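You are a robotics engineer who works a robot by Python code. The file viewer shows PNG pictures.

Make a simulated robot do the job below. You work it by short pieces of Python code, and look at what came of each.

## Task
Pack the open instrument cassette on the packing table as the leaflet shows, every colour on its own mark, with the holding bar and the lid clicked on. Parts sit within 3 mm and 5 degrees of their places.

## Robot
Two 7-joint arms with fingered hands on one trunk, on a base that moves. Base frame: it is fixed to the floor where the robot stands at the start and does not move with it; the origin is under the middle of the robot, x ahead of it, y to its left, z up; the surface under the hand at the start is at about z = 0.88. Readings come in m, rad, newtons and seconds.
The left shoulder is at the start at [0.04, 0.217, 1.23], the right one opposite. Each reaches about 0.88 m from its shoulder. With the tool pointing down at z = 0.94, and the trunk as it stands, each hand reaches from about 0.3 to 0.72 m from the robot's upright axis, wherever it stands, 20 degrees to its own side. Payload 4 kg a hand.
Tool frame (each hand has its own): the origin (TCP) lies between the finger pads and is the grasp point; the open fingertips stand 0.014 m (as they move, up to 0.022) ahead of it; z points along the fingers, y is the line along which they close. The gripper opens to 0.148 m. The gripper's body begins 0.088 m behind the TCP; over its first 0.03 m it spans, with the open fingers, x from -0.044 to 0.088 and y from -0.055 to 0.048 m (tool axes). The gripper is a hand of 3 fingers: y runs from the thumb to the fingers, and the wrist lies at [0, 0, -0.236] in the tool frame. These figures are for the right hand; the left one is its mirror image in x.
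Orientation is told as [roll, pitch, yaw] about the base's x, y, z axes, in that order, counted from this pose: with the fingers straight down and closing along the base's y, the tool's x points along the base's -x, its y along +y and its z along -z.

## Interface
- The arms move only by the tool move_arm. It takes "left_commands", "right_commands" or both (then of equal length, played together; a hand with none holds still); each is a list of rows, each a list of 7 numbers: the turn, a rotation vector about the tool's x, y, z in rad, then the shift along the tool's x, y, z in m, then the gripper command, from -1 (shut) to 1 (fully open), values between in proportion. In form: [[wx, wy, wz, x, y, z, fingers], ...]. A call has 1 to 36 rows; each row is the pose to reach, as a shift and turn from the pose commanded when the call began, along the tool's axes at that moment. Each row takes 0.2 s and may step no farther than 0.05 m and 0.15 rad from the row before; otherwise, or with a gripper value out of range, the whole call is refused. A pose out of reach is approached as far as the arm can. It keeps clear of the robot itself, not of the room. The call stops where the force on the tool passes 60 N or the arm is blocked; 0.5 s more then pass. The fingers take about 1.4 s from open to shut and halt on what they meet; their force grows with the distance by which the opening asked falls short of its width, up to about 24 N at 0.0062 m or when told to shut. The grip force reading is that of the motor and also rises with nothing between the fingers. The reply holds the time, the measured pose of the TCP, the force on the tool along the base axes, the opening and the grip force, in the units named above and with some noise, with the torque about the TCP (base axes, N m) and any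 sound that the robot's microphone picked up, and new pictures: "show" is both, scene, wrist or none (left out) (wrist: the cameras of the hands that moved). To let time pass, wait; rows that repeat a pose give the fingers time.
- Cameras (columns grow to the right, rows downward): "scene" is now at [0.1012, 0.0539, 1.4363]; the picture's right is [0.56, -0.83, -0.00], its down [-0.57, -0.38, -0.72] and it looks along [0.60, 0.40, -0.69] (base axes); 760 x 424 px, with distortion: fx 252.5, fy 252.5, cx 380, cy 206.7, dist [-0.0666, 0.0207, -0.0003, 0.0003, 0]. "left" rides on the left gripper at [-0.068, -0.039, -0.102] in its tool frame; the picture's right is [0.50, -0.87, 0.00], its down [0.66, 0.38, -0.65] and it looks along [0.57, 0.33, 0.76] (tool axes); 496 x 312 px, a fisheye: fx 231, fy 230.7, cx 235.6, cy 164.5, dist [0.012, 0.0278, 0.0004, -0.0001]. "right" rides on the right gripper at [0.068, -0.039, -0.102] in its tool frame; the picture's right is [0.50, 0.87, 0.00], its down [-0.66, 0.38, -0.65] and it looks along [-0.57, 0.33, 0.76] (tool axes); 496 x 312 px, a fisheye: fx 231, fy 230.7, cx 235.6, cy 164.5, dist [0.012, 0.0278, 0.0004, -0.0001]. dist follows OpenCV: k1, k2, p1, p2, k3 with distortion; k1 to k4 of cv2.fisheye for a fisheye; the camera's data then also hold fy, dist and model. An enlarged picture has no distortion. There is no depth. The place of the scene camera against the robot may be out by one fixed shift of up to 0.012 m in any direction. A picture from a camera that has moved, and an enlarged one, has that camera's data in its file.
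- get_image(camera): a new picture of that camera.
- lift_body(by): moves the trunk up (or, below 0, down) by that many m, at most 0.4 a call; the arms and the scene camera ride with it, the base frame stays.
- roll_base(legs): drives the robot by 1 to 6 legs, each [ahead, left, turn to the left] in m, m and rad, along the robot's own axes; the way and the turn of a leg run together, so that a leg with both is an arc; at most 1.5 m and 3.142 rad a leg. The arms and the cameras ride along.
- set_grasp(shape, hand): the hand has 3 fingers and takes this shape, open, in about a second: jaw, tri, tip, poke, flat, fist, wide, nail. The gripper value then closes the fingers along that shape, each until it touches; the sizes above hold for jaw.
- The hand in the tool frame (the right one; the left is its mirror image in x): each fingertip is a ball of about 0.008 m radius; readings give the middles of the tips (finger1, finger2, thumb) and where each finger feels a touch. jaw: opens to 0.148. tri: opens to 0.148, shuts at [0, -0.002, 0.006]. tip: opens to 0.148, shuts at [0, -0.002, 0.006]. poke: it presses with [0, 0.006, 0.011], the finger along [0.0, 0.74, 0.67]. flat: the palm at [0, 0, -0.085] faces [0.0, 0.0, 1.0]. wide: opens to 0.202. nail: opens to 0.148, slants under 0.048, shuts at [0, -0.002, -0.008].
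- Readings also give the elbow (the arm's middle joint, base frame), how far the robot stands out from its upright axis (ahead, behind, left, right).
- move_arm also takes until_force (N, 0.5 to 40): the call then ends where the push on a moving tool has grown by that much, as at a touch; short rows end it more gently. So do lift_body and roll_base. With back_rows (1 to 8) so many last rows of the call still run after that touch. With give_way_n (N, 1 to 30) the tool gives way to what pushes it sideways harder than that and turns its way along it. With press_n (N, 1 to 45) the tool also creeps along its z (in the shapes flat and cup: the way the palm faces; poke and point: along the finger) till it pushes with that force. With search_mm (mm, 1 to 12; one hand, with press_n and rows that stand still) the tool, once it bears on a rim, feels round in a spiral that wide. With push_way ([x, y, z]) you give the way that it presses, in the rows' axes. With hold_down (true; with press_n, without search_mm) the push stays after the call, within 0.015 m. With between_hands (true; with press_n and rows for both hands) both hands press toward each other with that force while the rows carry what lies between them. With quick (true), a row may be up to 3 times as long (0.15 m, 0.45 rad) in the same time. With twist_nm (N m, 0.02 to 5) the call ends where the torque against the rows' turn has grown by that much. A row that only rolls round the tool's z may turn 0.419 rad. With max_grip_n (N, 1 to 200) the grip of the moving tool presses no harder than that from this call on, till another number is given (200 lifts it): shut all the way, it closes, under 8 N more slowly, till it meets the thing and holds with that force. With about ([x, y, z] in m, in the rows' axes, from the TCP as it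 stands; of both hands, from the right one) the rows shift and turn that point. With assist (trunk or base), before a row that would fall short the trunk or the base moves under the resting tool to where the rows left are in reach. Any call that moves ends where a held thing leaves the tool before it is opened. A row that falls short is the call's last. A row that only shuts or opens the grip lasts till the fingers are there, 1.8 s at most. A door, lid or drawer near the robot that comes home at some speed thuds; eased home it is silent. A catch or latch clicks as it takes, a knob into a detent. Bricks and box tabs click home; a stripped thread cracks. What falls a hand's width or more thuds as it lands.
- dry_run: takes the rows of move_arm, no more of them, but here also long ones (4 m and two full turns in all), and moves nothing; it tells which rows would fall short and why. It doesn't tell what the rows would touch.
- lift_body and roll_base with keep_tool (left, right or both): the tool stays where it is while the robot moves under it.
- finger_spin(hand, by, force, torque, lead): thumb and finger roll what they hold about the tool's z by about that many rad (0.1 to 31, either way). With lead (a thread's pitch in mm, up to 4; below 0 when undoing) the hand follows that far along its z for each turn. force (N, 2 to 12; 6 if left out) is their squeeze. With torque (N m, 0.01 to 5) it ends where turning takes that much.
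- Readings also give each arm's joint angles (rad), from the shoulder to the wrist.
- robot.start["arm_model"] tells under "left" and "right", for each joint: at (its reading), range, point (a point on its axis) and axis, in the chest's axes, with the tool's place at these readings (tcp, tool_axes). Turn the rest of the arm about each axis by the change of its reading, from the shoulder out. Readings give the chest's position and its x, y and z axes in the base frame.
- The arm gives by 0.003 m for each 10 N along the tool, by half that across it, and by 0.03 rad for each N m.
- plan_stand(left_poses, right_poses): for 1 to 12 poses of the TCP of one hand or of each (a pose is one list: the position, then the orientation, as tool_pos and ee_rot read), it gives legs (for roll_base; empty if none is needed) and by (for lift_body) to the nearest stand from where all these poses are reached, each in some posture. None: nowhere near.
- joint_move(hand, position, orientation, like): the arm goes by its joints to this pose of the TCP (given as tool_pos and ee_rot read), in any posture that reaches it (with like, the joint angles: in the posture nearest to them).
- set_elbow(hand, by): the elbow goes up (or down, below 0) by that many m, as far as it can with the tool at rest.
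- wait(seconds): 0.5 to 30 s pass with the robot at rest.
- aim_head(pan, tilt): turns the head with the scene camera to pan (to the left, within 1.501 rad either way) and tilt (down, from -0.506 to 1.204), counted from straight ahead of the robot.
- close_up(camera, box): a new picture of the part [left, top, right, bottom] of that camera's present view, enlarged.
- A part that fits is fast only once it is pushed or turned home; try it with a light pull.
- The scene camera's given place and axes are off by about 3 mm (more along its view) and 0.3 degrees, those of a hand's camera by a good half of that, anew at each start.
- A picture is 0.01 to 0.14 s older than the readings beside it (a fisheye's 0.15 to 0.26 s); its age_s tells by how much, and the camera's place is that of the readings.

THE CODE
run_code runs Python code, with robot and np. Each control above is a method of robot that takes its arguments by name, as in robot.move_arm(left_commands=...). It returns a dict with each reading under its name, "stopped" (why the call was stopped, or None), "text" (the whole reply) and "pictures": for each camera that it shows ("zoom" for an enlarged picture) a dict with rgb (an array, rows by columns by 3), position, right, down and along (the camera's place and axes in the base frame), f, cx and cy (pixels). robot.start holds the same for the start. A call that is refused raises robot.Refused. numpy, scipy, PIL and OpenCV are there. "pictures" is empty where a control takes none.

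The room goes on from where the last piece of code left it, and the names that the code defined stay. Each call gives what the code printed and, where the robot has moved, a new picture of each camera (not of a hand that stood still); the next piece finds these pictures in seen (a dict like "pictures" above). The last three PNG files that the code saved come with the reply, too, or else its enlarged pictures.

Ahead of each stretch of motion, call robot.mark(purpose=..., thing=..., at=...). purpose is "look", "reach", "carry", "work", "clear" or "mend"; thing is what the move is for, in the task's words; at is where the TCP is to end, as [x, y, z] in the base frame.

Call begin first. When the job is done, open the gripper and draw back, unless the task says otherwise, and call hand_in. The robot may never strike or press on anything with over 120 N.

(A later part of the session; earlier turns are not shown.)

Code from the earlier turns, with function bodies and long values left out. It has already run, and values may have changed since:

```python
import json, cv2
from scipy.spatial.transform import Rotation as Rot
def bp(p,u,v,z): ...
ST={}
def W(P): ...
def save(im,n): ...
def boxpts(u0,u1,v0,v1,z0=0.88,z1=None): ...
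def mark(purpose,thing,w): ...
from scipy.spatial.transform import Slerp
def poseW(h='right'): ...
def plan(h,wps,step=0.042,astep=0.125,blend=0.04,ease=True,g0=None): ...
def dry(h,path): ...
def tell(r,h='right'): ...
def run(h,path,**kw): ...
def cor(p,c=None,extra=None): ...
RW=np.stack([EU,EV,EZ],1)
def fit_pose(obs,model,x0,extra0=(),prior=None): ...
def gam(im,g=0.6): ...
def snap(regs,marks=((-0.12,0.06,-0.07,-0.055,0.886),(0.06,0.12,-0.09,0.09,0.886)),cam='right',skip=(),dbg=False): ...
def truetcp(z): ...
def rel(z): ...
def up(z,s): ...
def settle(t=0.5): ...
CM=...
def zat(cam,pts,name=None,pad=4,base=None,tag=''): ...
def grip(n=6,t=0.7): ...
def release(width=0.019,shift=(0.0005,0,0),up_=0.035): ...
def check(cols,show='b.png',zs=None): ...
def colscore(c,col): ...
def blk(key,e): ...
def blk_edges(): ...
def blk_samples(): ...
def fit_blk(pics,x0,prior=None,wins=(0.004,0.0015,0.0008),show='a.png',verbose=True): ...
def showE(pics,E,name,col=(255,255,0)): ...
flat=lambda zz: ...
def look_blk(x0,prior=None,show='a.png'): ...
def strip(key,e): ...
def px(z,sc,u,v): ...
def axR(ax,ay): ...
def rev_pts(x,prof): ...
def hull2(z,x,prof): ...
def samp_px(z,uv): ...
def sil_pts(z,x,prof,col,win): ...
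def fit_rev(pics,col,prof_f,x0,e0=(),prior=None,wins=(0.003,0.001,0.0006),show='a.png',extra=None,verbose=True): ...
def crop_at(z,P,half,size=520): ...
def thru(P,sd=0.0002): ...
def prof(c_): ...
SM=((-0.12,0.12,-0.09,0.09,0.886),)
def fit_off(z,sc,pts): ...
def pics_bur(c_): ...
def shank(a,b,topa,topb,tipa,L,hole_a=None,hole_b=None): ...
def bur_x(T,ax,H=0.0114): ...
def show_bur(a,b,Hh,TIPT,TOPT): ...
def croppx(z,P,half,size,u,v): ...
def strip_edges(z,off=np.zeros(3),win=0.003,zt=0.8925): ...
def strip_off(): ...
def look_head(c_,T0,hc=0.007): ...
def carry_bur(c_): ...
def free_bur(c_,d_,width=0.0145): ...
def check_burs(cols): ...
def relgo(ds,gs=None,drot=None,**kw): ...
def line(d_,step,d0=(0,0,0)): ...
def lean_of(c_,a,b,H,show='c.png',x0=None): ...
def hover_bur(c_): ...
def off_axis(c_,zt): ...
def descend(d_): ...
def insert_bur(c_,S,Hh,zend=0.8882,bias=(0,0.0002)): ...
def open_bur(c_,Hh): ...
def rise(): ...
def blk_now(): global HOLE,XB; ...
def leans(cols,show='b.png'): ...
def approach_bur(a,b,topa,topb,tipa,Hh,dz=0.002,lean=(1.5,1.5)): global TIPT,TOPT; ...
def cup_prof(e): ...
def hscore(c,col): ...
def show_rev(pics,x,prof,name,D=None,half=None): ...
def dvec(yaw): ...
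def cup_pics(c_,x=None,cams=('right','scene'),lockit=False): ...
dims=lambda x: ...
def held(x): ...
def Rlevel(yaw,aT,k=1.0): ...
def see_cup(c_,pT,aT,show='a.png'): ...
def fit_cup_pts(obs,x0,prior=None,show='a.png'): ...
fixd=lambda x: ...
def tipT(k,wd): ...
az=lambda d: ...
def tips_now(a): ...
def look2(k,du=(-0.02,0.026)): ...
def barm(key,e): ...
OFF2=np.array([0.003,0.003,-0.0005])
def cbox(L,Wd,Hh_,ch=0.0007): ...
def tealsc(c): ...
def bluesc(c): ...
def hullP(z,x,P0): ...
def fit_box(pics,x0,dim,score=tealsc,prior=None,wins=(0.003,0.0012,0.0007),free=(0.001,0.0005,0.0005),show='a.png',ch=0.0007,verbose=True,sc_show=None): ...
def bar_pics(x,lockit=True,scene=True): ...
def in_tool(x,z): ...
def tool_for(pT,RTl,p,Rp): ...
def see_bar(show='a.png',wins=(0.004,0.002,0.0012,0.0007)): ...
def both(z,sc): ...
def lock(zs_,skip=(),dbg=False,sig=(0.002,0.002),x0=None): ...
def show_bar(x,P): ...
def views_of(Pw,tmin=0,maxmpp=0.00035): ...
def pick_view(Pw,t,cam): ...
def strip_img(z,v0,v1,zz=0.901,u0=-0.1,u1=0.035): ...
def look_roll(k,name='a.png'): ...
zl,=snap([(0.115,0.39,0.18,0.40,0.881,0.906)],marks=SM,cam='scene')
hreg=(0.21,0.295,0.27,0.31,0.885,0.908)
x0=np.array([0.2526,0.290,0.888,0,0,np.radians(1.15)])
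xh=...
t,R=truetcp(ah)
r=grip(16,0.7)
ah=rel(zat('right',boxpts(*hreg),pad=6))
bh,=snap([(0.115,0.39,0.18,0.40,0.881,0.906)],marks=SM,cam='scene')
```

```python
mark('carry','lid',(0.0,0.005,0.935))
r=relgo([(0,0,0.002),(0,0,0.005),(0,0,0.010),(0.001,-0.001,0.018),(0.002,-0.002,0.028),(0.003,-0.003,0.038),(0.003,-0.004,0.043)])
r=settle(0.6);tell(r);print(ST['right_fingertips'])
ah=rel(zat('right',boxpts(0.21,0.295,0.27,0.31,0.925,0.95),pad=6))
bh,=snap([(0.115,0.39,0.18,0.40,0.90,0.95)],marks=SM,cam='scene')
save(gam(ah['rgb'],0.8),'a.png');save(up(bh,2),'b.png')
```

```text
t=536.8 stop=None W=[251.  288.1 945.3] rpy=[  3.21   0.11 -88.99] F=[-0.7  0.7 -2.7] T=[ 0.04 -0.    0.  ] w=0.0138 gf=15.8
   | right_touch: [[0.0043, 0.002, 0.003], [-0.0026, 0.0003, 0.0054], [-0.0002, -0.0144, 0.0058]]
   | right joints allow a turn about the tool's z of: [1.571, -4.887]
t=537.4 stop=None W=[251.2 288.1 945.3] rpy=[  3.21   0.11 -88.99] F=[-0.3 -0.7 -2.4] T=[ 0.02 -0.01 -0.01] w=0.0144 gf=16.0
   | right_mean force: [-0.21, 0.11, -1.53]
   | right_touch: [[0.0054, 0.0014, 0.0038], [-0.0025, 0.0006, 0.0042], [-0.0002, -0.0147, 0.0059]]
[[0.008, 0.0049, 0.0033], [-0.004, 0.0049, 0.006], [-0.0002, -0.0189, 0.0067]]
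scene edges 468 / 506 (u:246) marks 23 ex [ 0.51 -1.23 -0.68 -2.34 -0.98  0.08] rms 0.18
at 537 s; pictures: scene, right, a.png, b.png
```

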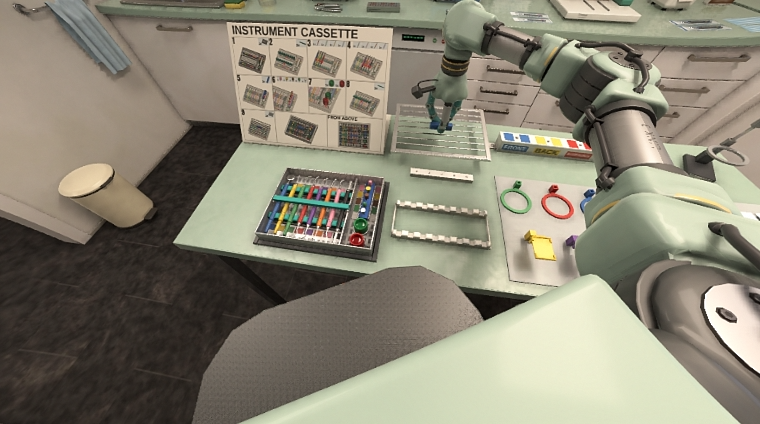

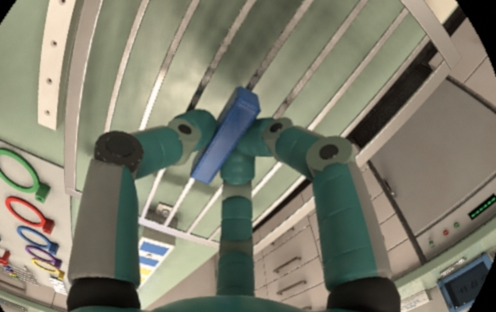

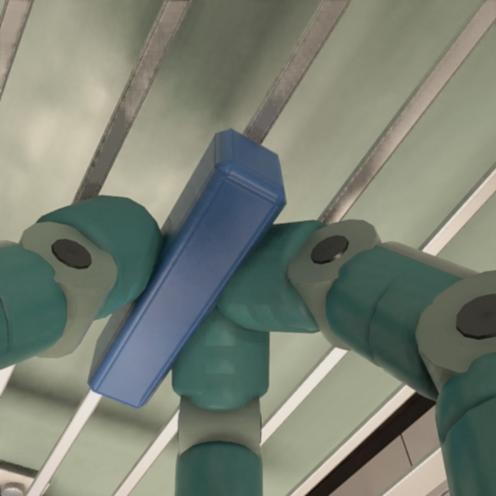

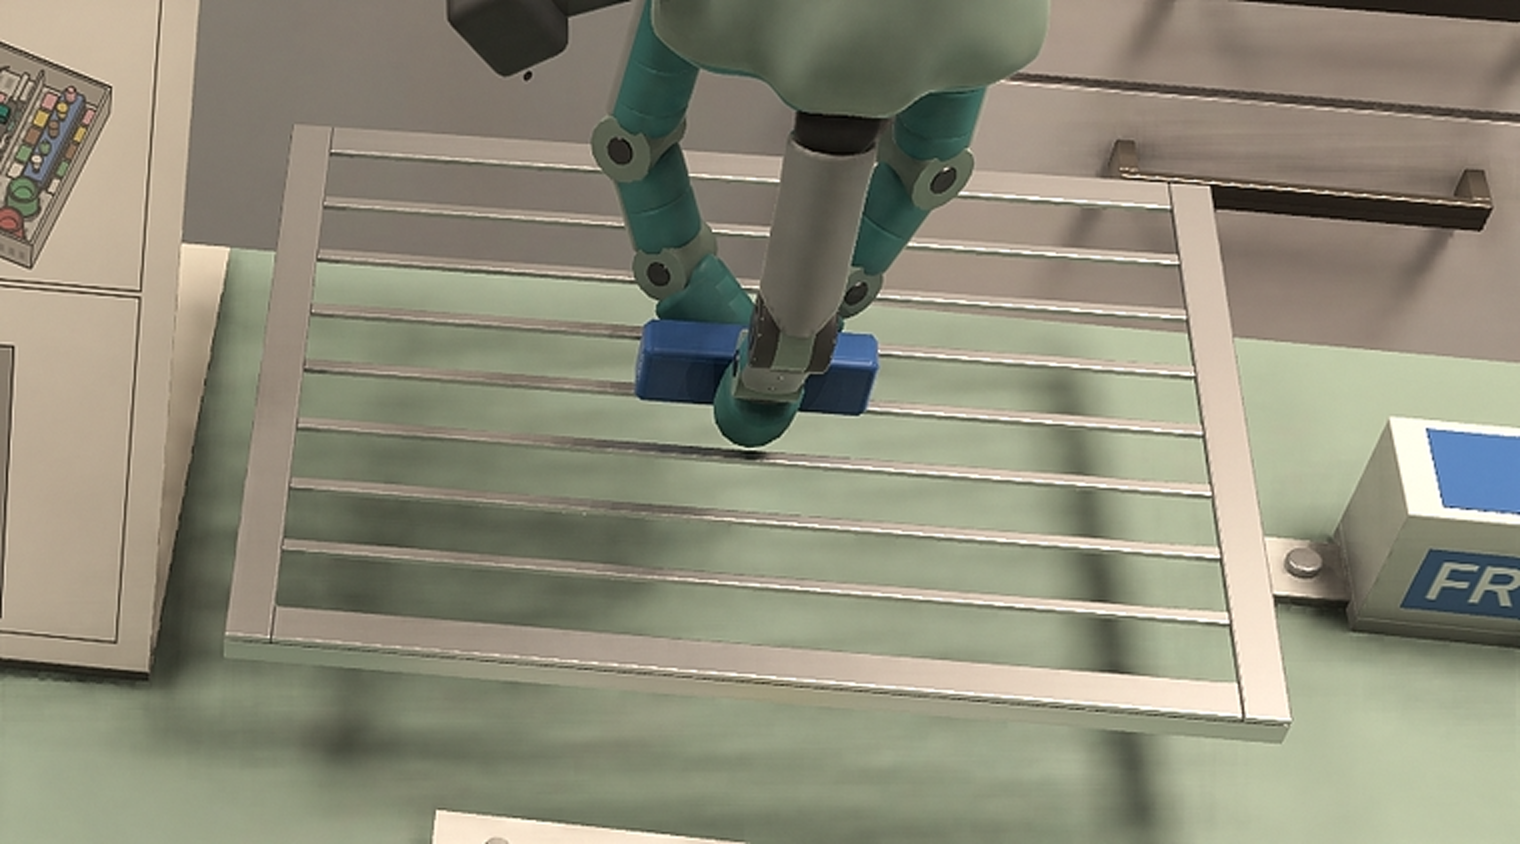

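```python
bh_air=bh
obs=[(bh,2,293,124,(-1,1,1)),(bh,2,1211,185,(1,1,1)),(bh,2,225,635,(-1,-1,1)),(bh,2,1291,721,(1,-1,1)),(bh,2,224,656,(-1,-1,0)),(bh,2,1284,743,(1,-1,0))]
xl=fit_pose(obs,barm,np.array([0.255,0.287,0.924,0,0,0.02]),(0.257,0.200,0.007),prior=lambda x:[(x[6]-0.257)/0.0001,(x[7]-0.2)/0.0001,(x[8]-0.007)/0.001])
obs0=[(zl,2,249,130,(-1,1,1)),(zl,2,173,655,(-1,-1,1)),(zl,2,1322,760,(1,-1,1)),(zl,2,172,677,(-1,-1,0)),(zl,2,1314,782,(1,-1,0))]
xl0=fit_pose(obs0,barm,np.array([0.2526,0.29,0.881,0,0,0.02]),(0.257,0.200,0.007),prior=flat(0.881))
```

```text
pos [255.2  283.9  924.71] deg [ 3.66 -0.14  1.67] extra [257.   200.     7.22] | sd [0.2  1.02 0.91] [0.17 0.14 0.12]
  res [-0.2 -0.1  0.2  0.2 -0.   0.2  1.   0.3  0.1 -0.  -1.5 -0.6 -0.   0.   0.2]
pos [252.22 290.   881.  ] deg [0.   0.   1.36] extra [257.45 199.59   6.82] | sd [0.25 0.7  0.1 ] [0.03 0.03 0.11]
  res [ 0.5  0.1 -0.3  0.3  0.8 -0.1 -0.3  0.1 -0.7 -0.5  0.   0.   0.1]
at 537 s; pictures: none, as the robot has not moved
```

```python
w0,R0=poseW()
Rlid=Rot.from_euler('xyz',xl[3:6]).as_matrix()
Rc=RW@Rlid.T@RW.T@R0
TC=np.array([-0.0033,0.0053,0.949])
def mixR(Ra,Rb,s): return Slerp([0,1],Rot.from_matrix([Ra,Rb]))(s).as_matrix()
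wps=[((0.254,0.26,0.968),mixR(R0,Rc,0.2),None,0.025),((0.254,0.085,0.975),Rc,None),((0.03,0.01,0.972),Rc,None),(TC,Rc,None,0.015)]
path=plan('right',wps,step=0.034);print(len(path));dry('right',path)
for p,R,g in path: print(np.round(W(p)*1000,0),g)
```

```text
19
19 rows; every row is in reach
right 
[252. 283. 949.] -1.0
[253. 269. 959.] -1.0
[254. 244. 967.] -1.0
[254. 213. 970.] -1.0
[254. 180. 971.] -1.0
[254. 147. 973.] -1.0
[254. 115. 974.] -1.0
[244.  89. 975.] -1.0
[220.  74. 975.] -1.0
[189.  63. 974.] -1.0
[158.  53. 974.] -1.0
[127.  43. 973.] -1.0
[ 96.  32. 973.] -1.0
[ 65.  22. 972.] -1.0
[ 38.  13. 970.] -1.0
[ 20.   9. 965.] -1.0
[  8.   7. 957.] -1.0
[ -0.   6. 951.] -1.0
[ -3.   5. 949.] -1.0
at 537 s; pictures: scene
```

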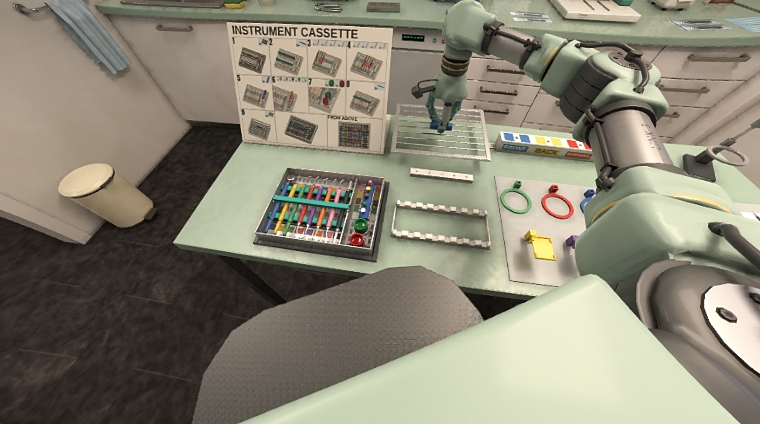

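```python
CR=[(-1,1),(1,1),(-1,-1),(1,-1)]
def creg(s,d=0.02,z0=0.905,z1=0.918): return (s[0]*0.125-d,s[0]*0.125+d,s[1]*0.0965-d*0.7,s[1]*0.0965+d*0.7,z0,z1)
zc0=snap([creg(s) for s in CR]+[(-0.135,0.135,-0.105,0.105,0.886,0.92)],marks=SM,cam='scene')
save(np.vstack([np.hstack([zc0[0]['rgb'],zc0[1]['rgb']]),np.hstack([zc0[2]['rgb'],zc0[3]['rgb']])]),'a.png');save(up(zc0[4],2),'b.png')
print([z['f'] for z in zc0])
```

```text
scene edges 462 / 501 (u:242) marks 23 ex [ 0.29 -1.24 -0.65 -2.35 -0.62  0.03] rms 0.18
[3687.8, 3687.8, 3687.8, 3687.8, 1031.3]
at 537 s; pictures: a.png, b.png
```

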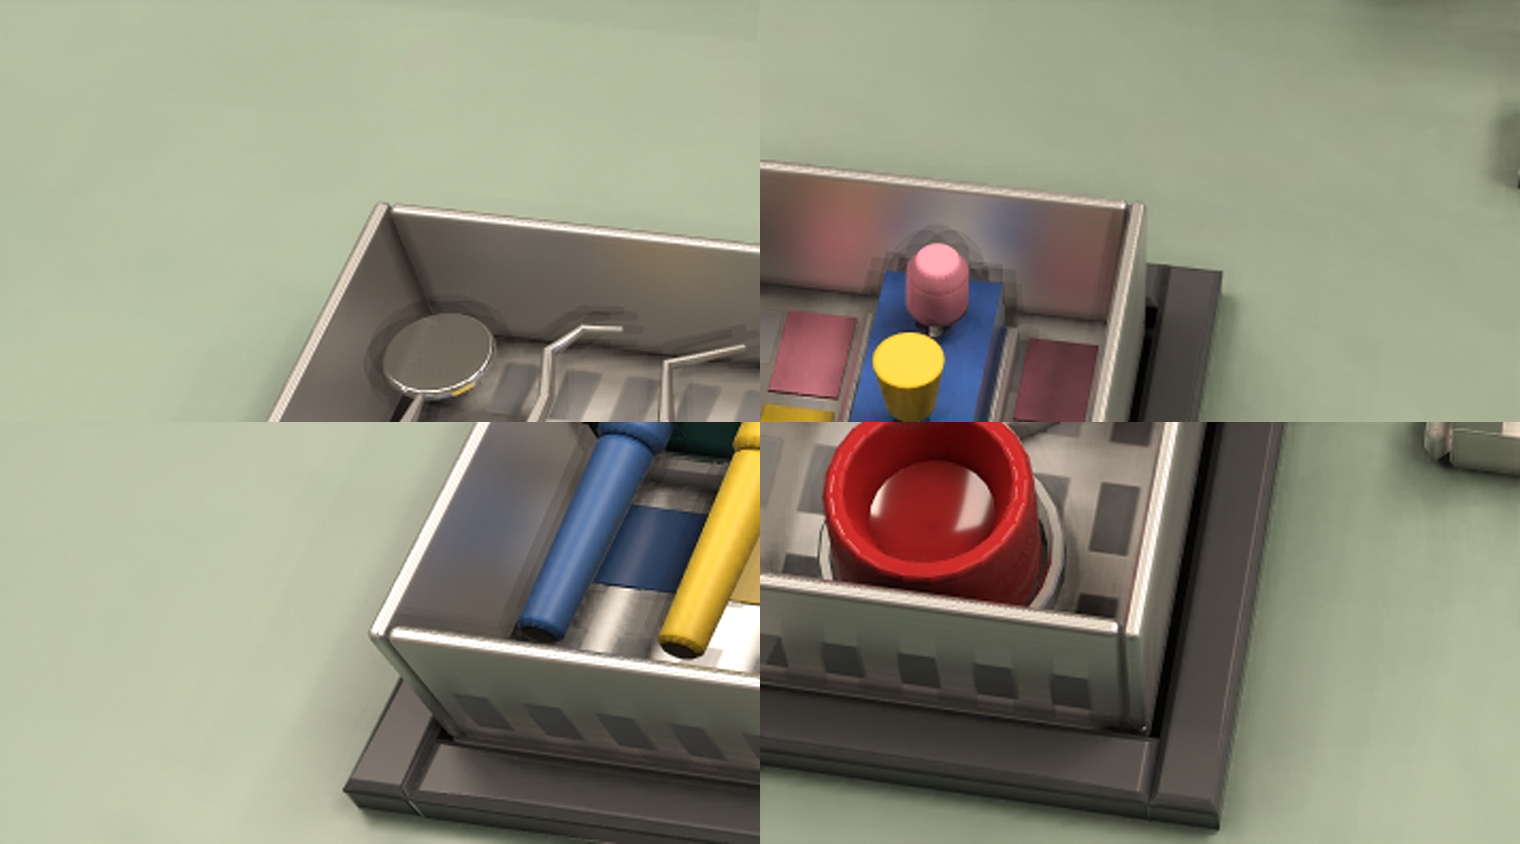

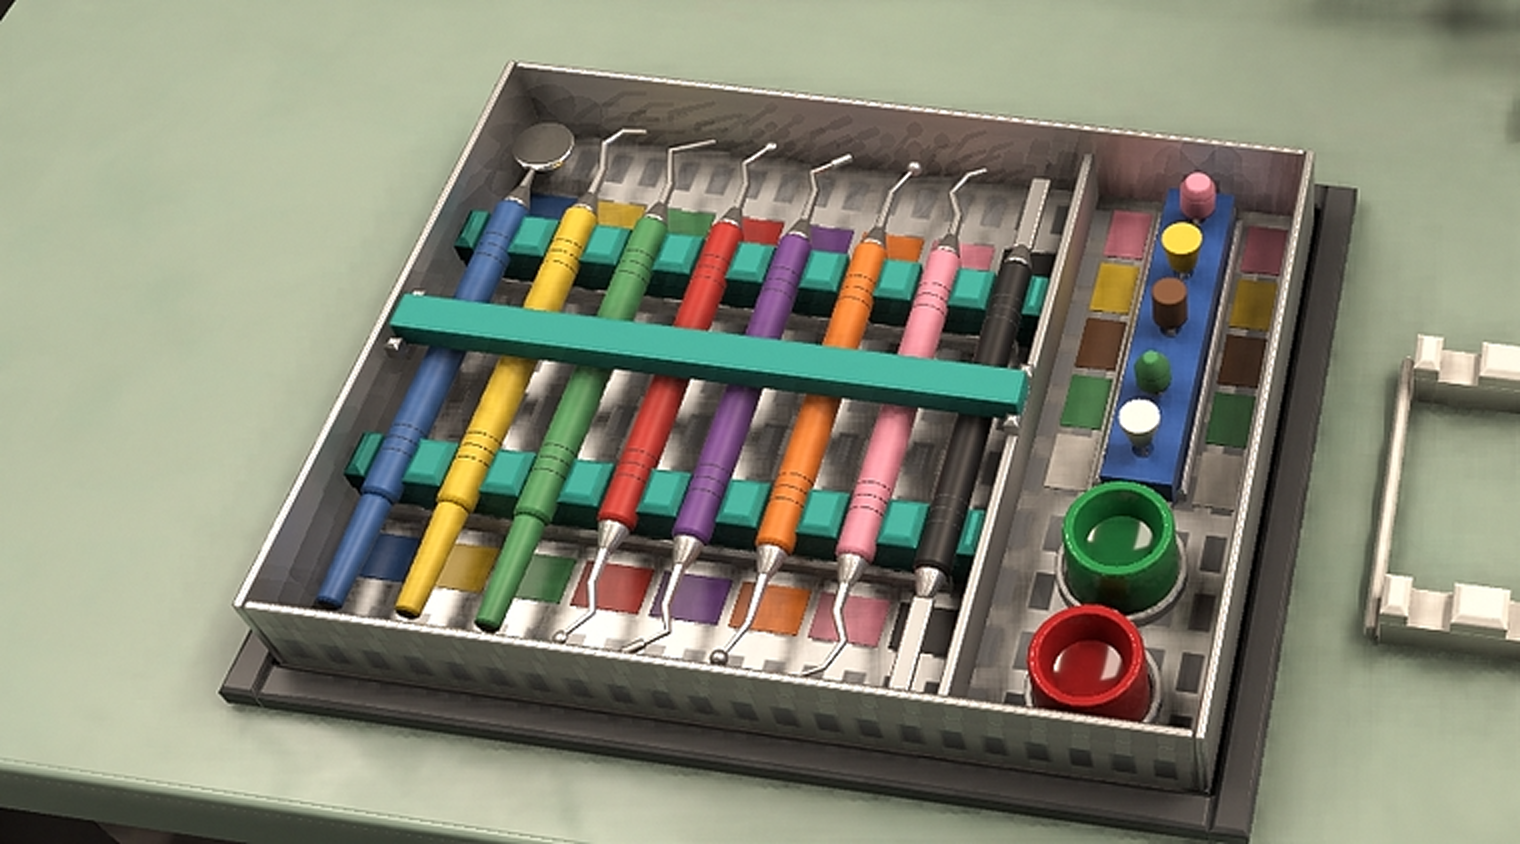

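```python
obsC=[(zc0[0],1,377,202,(-1,1,1)),(zc0[1],1,386,204,(1,1,1)),(zc0[2],1,368,212,(-1,-1,1)),(zc0[3],1,381,212,(1,-1,1))]
xc=fit_pose(obsC,barm,np.array([0.0,0,0.916,0,0,0.0]),(0.25,0.193,0.0),prior=lambda x:flat(0.916)(x)+[x[8]/0.00001])
for s,o in zip(CR,obsC): print(s,np.round(W(bp(cor(o[0]),o[2],o[3],0.916))*1000,2))
mark('carry','lid',(0.0,0.005,0.932))
r=run('right',path)
r=settle(0.6);tell(r);print(ST['right_fingertips'])
zc1=snap([creg(s,z0=0.912,z1=0.932) for s in CR]+[(-0.135,0.135,-0.105,0.105,0.886,0.935)],marks=SM,cam='scene')
save(np.vstack([np.hstack([zc1[0]['rgb'],zc1[1]['rgb']]),np.hstack([zc1[2]['rgb'],zc1[3]['rgb']])]),'a.png');save(up(zc1[4],2),'b.png')
```

```text
pos [  0.93  -0.23 916.  ] deg [-0. -0. -0.] extra [248.93 191.81   0.  ] | sd [0.25 0.28 0.1 ] [0.03 0.03 0.09]
  res [-0.6 -0.2 -0.1 -0.1  0.7 -0.3  0.1  0.7  0.  -0.1 -0.1  0. ]
(-1, 1) [-123.26   95.59  916.  ]
(1, 1) [125.46  95.65 916.  ]
(-1, -1) [-123.75  -96.31  916.  ]
(1, -1) [125.31 -95.81 916.  ]
t=542.2 stop=None W=[ -4.3   5.  950.7] rpy=[ -0.69   0.23 -90.42] F=[ 0.2  0.3 -1.5] T=[ 0.   -0.03  0.02] w=0.0143 gf=16.3
   | right_touch: [[0.0059, 0.0006, 0.0041], [-0.0022, 0.0009, 0.0048], [-0.0005, -0.0153, 0.0062]]
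   | right joints allow a turn about the tool's z of: [1.222, -6.109]
t=542.8 stop=None W=[ -4.2   5.1 950.8] rpy=[ -0.69   0.23 -90.42] F=[-0.2  0.3 -1.2] T=[ 0.01  0.01 -0.03] w=0.0143 gf=15.8
   | right_mean force: [0.29, 0.27, -2.07]
   | right_touch: [[0.0059, 0.0019, 0.0038], [-0.0024, 0.002, 0.0048], [-0.0005, -0.0145, 0.0062]]
[[0.008, 0.0049, 0.0033], [-0.003, 0.0038, 0.0048], [-0.0002, -0.0189, 0.0067]]
scene edges 212 / 237 (u:111) marks 18 ex [-0.22 -0.21 -1.09 -0.5   0.39 -0.33] rms 0.17
at 543 s; pictures: scene, right, a.png, b.png
```

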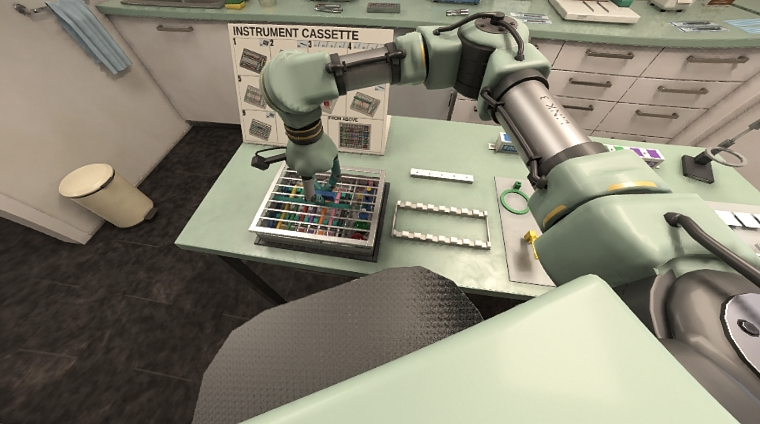

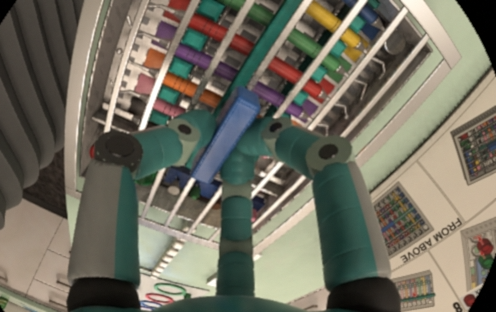

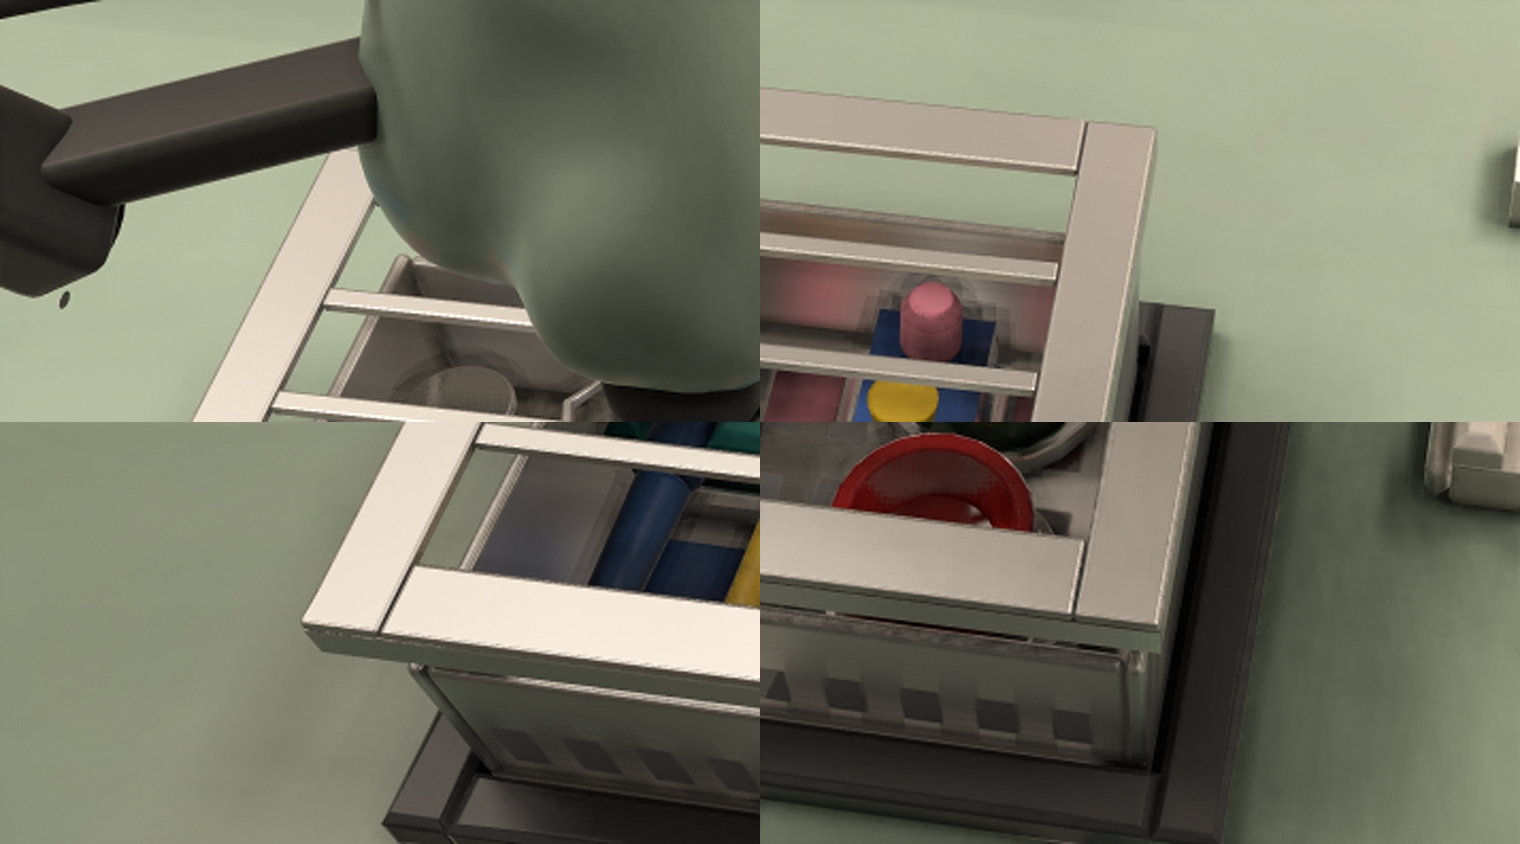

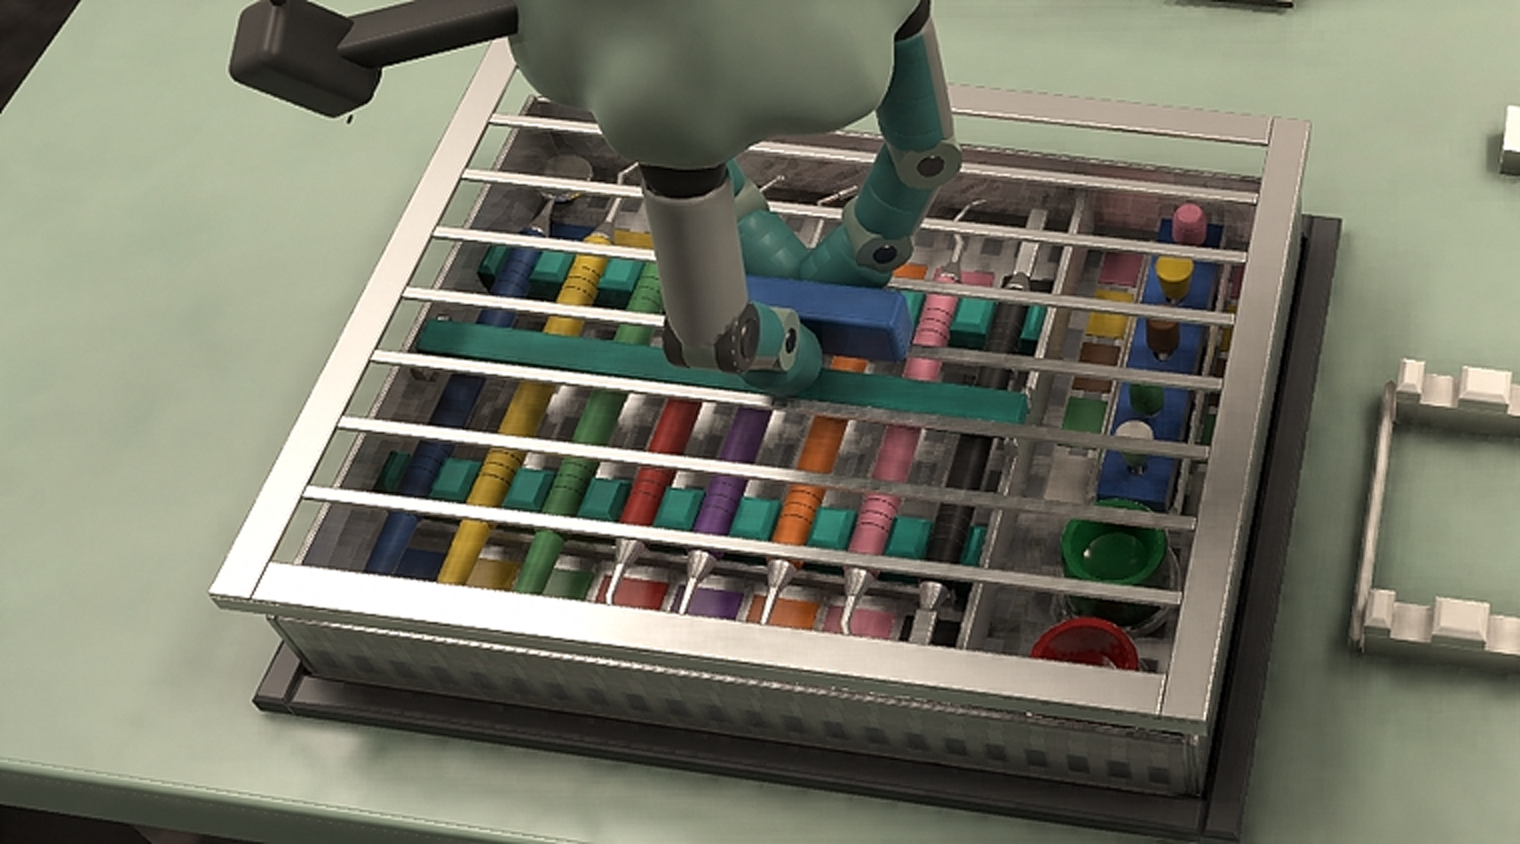

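```python
def lreg(s,d=0.014,z0=0.912,z1=0.937): return (s[0]*0.125-d,s[0]*0.125+d,s[1]*0.0965-d,s[1]*0.0965+d,z0,z1)
MK=((-0.12,0.0,-0.075,-0.05,0.886),(-0.02,0.06,-0.075,-0.05,0.886),(-0.12,0.0,0.05,0.075,0.886),(0.06,0.12,-0.02,0.09,0.886))
zh1=snap([lreg(s) for s in CR],marks=MK)
save(np.vstack([np.hstack([gam(up(z,1.4),0.8) for z in zh1[:2]]),np.hstack([gam(up(z,1.4),0.8) for z in zh1[2:]])]),'a.png')
print(CM,SM)
```

```text
right edges 261 / 278 (u:144) marks 13 ex [ 2.08  3.6   3.19  0.11 -2.99 -1.19] rms 0.12
tcp by marks [  0.63   7.16 950.27] reading [ -4.17   5.08 950.8 ]
((-0.125, -0.03, -0.072, -0.052, 0.886), (-0.03, 0.06, -0.072, -0.052, 0.886), (-0.125, 0.06, 0.052, 0.072, 0.886), (0.06, 0.12, -0.09, 0.09, 0.886)) ((-0.12, 0.12, -0.09, 0.09, 0.886),)
at 543 s; pictures: a.png
```

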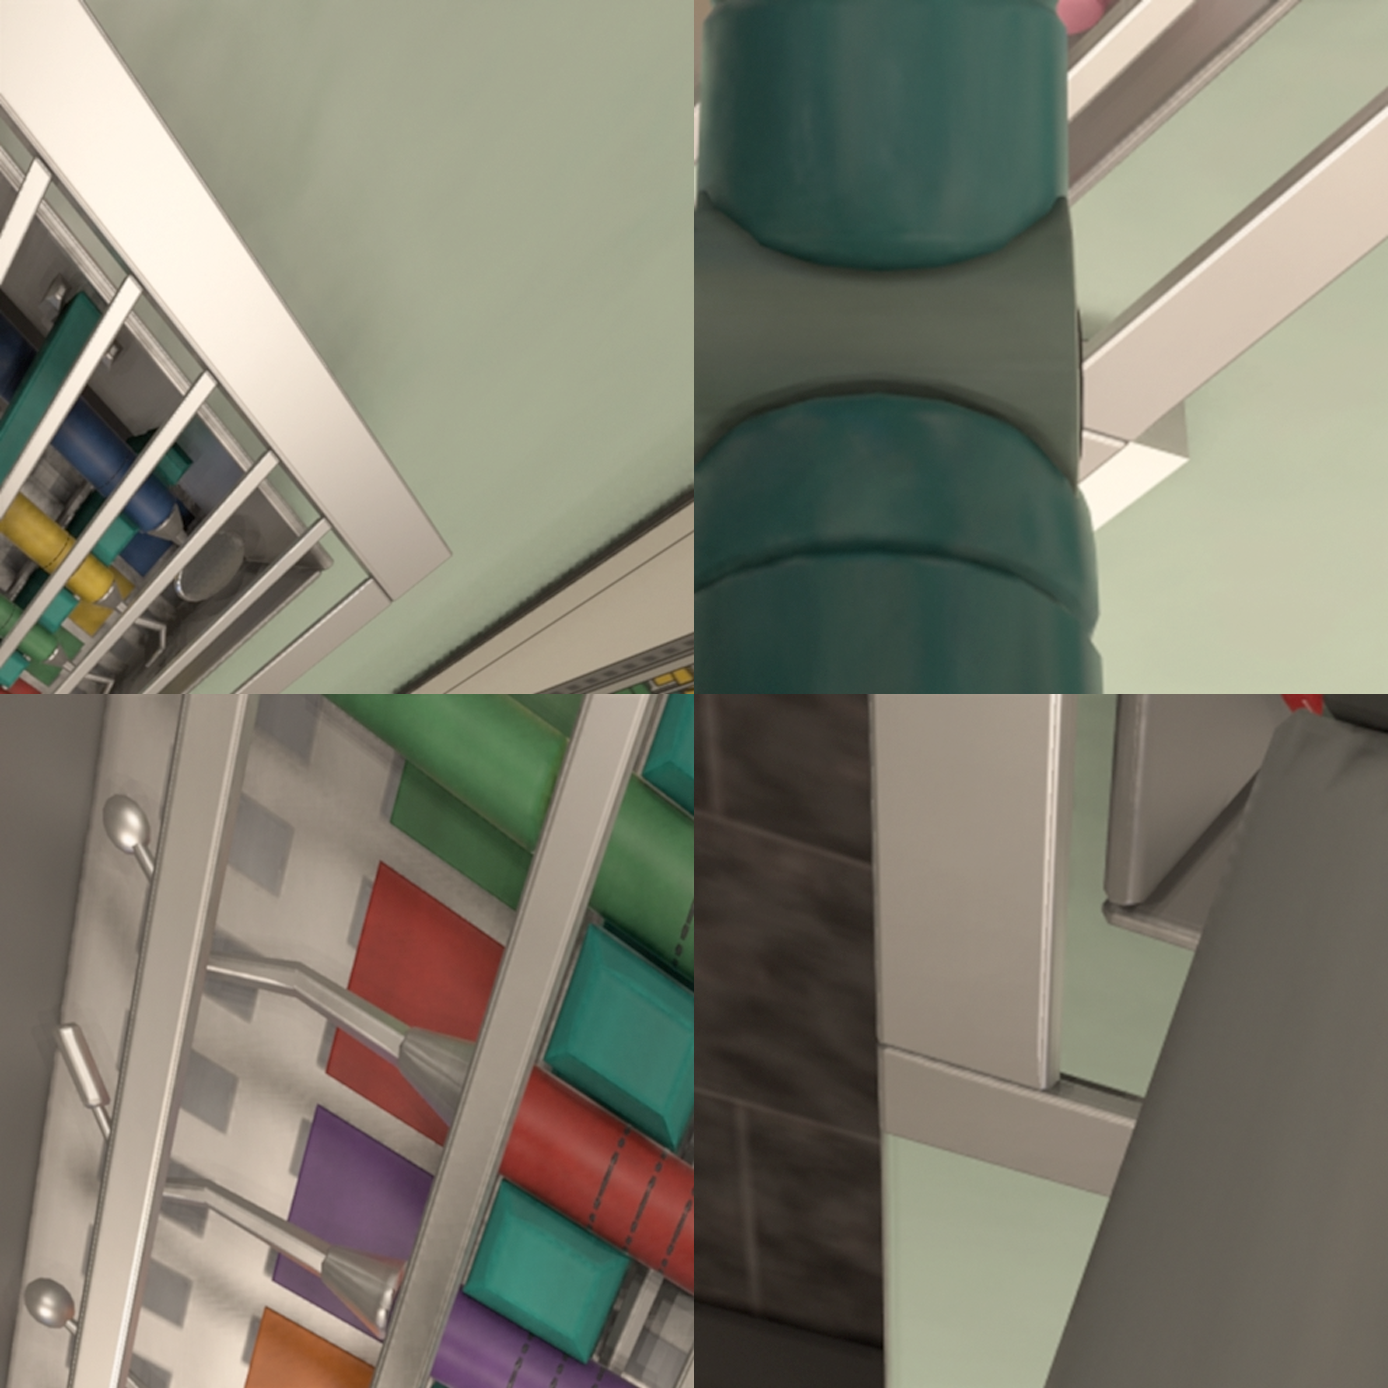

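```python
def lidm(key,e):
    su,sv,k=key;L,Wd,H,sw=e
    return {'o':np.array([su*L/2,sv*Wd/2,H]),'s':np.array([su*(L/2-sw),sv*Wd/2,H]),'i':np.array([su*(L/2-sw),sv*(Wd/2-sw),H]),'b':np.array([su*(L/2-0.0007),sv*(Wd/2-0.0007),0])}[k]
oh=[(zh1[0],1.4,453,553,(-1,1,'o')),(zh1[0],1.4,392,602,(-1,1,'s')),(zh1[0],1.4,370,579,(-1,1,'i')),(zh1[1],1.4,436,443,(1,1,'s')),
    (zh1[3],1.4,188,438,(1,-1,'o')),(zh1[3],1.4,186,350,(1,-1,'s')),(zh1[3],1.4,356,394,(1,-1,'i'))]
os_=[(zc1[1],1,397,127,(1,1,'o')),(zc1[1],1,326,121,(1,1,'s')),(zc1[1],1,318,174,(1,1,'i')),(zc1[2],1,302,201,(-1,-1,'o')),(zc1[2],1,380,211,(-1,-1,'s')),(zc1[2],1,415,143,(-1,-1,'i')),(zc1[2],1,321,229,(-1,-1,'b')),
     (zc1[3],1,400,204,(1,-1,'o')),(zc1[3],1,314,194,(1,-1,'s')),(zc1[3],1,324,118,(1,-1,'i')),(zc1[3],1,397,231,(1,-1,'b'))]
x00=np.array([0.0,0,0.930,0,0,0.0]);e0=(0.257,0.2,0.007,0.013)
x1=fit_pose(oh+os_,lidm,x00,e0)
pr=lambda x:list((x[6:]-x1[6:])/0.00005)
xa=fit_pose(oh,lidm,x00,x1[6:],prior=pr);xb=fit_pose(os_,lidm,x00,x1[6:],prior=pr)
print('rim by hand cam',np.round(W(bp(cor(zh1[0]),*((np.array([335,565])+.5)/1.4-.5),0.916))*1000,2),np.round(W(bp(cor(zh1[3]),*((np.array([406,222])+.5)/1.4-.5),0.916))*1000,2))
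print('rim by scene now',np.round(W(bp(cor(zc1[0]),398,254,0.916))*1000,2),np.round(W(bp(cor(zc1[2]),407,245,0.916))*1000,2))
```

```text
pos [ -0.31  -0.39 929.12] deg [ 0.33 -0.22  0.48] extra [256.93 200.68   8.38  11.49] | sd [0.16 0.22 0.9 ] [0.08 0.11 0.07]
  res [-0.4  0.8 -0.2  0.4  0.9 -3.8 -0.5 -0.6 -0.6 -1.4 -0.8 -1.9  0.6  1.1 -0.1 -0.   0.1 -0.5 -0.6 -0.9 -0.7  0.4 -0.1  0.5  0.1 -0.9  4.3 -0.2  0.4  0.   0.3
 -0.3  1.8 -0.9  0.5 -1.4]
pos [ -0.09  -0.48 929.23] deg [ 0.34 -0.19  0.56] extra [256.92 200.69   8.38  11.49] | sd [0.28 0.27 0.14] [0.09 0.11 0.08]
  res [-0.3  0.6 -0.2  0.3  0.7 -3.9 -0.4  0.  -0.  -0.2 -0.4 -0.7  0.9  2.3 -0.1  0.1 -0.   0. ]
pos [ -0.35  -0.5  929.03] deg [ 0.33 -0.27  0.39] extra [256.93 200.68   8.38  11.49] | sd [0.23 0.39 0.5 ] [0.22 0.24 0.09]
  res [ 0.   0.5  0.3 -0.  -0.4 -0.4 -0.9  0.4 -0.3  0.5 -0.  -0.9  4.1 -0.2 -0.2  0.6 -0.4  0.3  1.2 -0.3 -0.1 -0.8 -0.   0.  -0.  -0. ]
rim by hand cam [-123.69   96.88  916.  ] [124.62 -96.5  916.  ]
rim by scene now [-123.31   95.83  916.  ] [-123.82  -96.35  916.  ]
at 543 s; pictures: none, as the robot has not moved
```

```python
d_=np.array([0.00125,0.0004,-0.0115]);dr=np.array([-0.33,0.22,-0.48])
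r=relgo([d_*[0.5,0.5,0.3],d_*[1,1,0.7],d_],drot=[dr*0.5,dr,dr])
r=settle(0.6);tell(r)
def lidpics():
    zc=snap([creg(s,z0=0.912,z1=0.925) for s in CR]+[(-0.135,0.135,-0.105,0.105,0.886,0.93)],marks=SM,cam='scene')
    zh=snap([lreg(s,z1=0.927) for s in CR],marks=MK)
    save(np.vstack([np.hstack([zc[0]['rgb'],zc[1]['rgb']]),np.hstack([zc[2]['rgb'],zc[3]['rgb']])]),'a.png')
    save(np.hstack([gam(up(z,1.3),0.8) for z in (zh[0],zh[1],zh[3])]),'b.png');return zc,zh
zc2,zh2=lidpics()
```

```text
t=544.0 stop=None W=[ -0.9   5.1 940.5] rpy=[ -0.69   0.   -90.88] F=[-0.8  0.2 -1.8] T=[-0.01 -0.02 -0.01] w=0.0138 gf=16.3
   | right_touch: [[0.0065, 0.0013, 0.0039], [-0.0021, 0.0, 0.0045], [-0.0003, -0.0148, 0.006]]
   | right joints allow a turn about the tool's z of: [1.222, -6.109]
t=544.6 stop=None W=[ -1.    5.2 940.5] rpy=[ -0.69   0.   -90.88] F=[ 0.   0.8 -1. ] T=[-0.02 -0.   -0.01] w=0.0138 gf=16.2
   | right_mean force: [-0.05, 0.03, -1.47]
   | right_touch: [[0.0063, 0.0012, 0.0034], [-0.0018, 0.0005, 0.0052], [0.0009, -0.0155, 0.0055]]
scene edges 247 / 286 (u:125) marks 17 ex [-0.27 -0.58 -0.5  -1.4   0.34  0.2 ] rms 0.16
right edges 200 / 235 (u:114) marks 11 ex [ 1.02  3.4   3.08 -0.02 -0.17  0.03] rms 0.11
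tcp by marks [  2.89   6.96 939.23] reading [ -1.04   5.16 940.5 ]
at 545 s; pictures: scene, right, a.png, b.png
```

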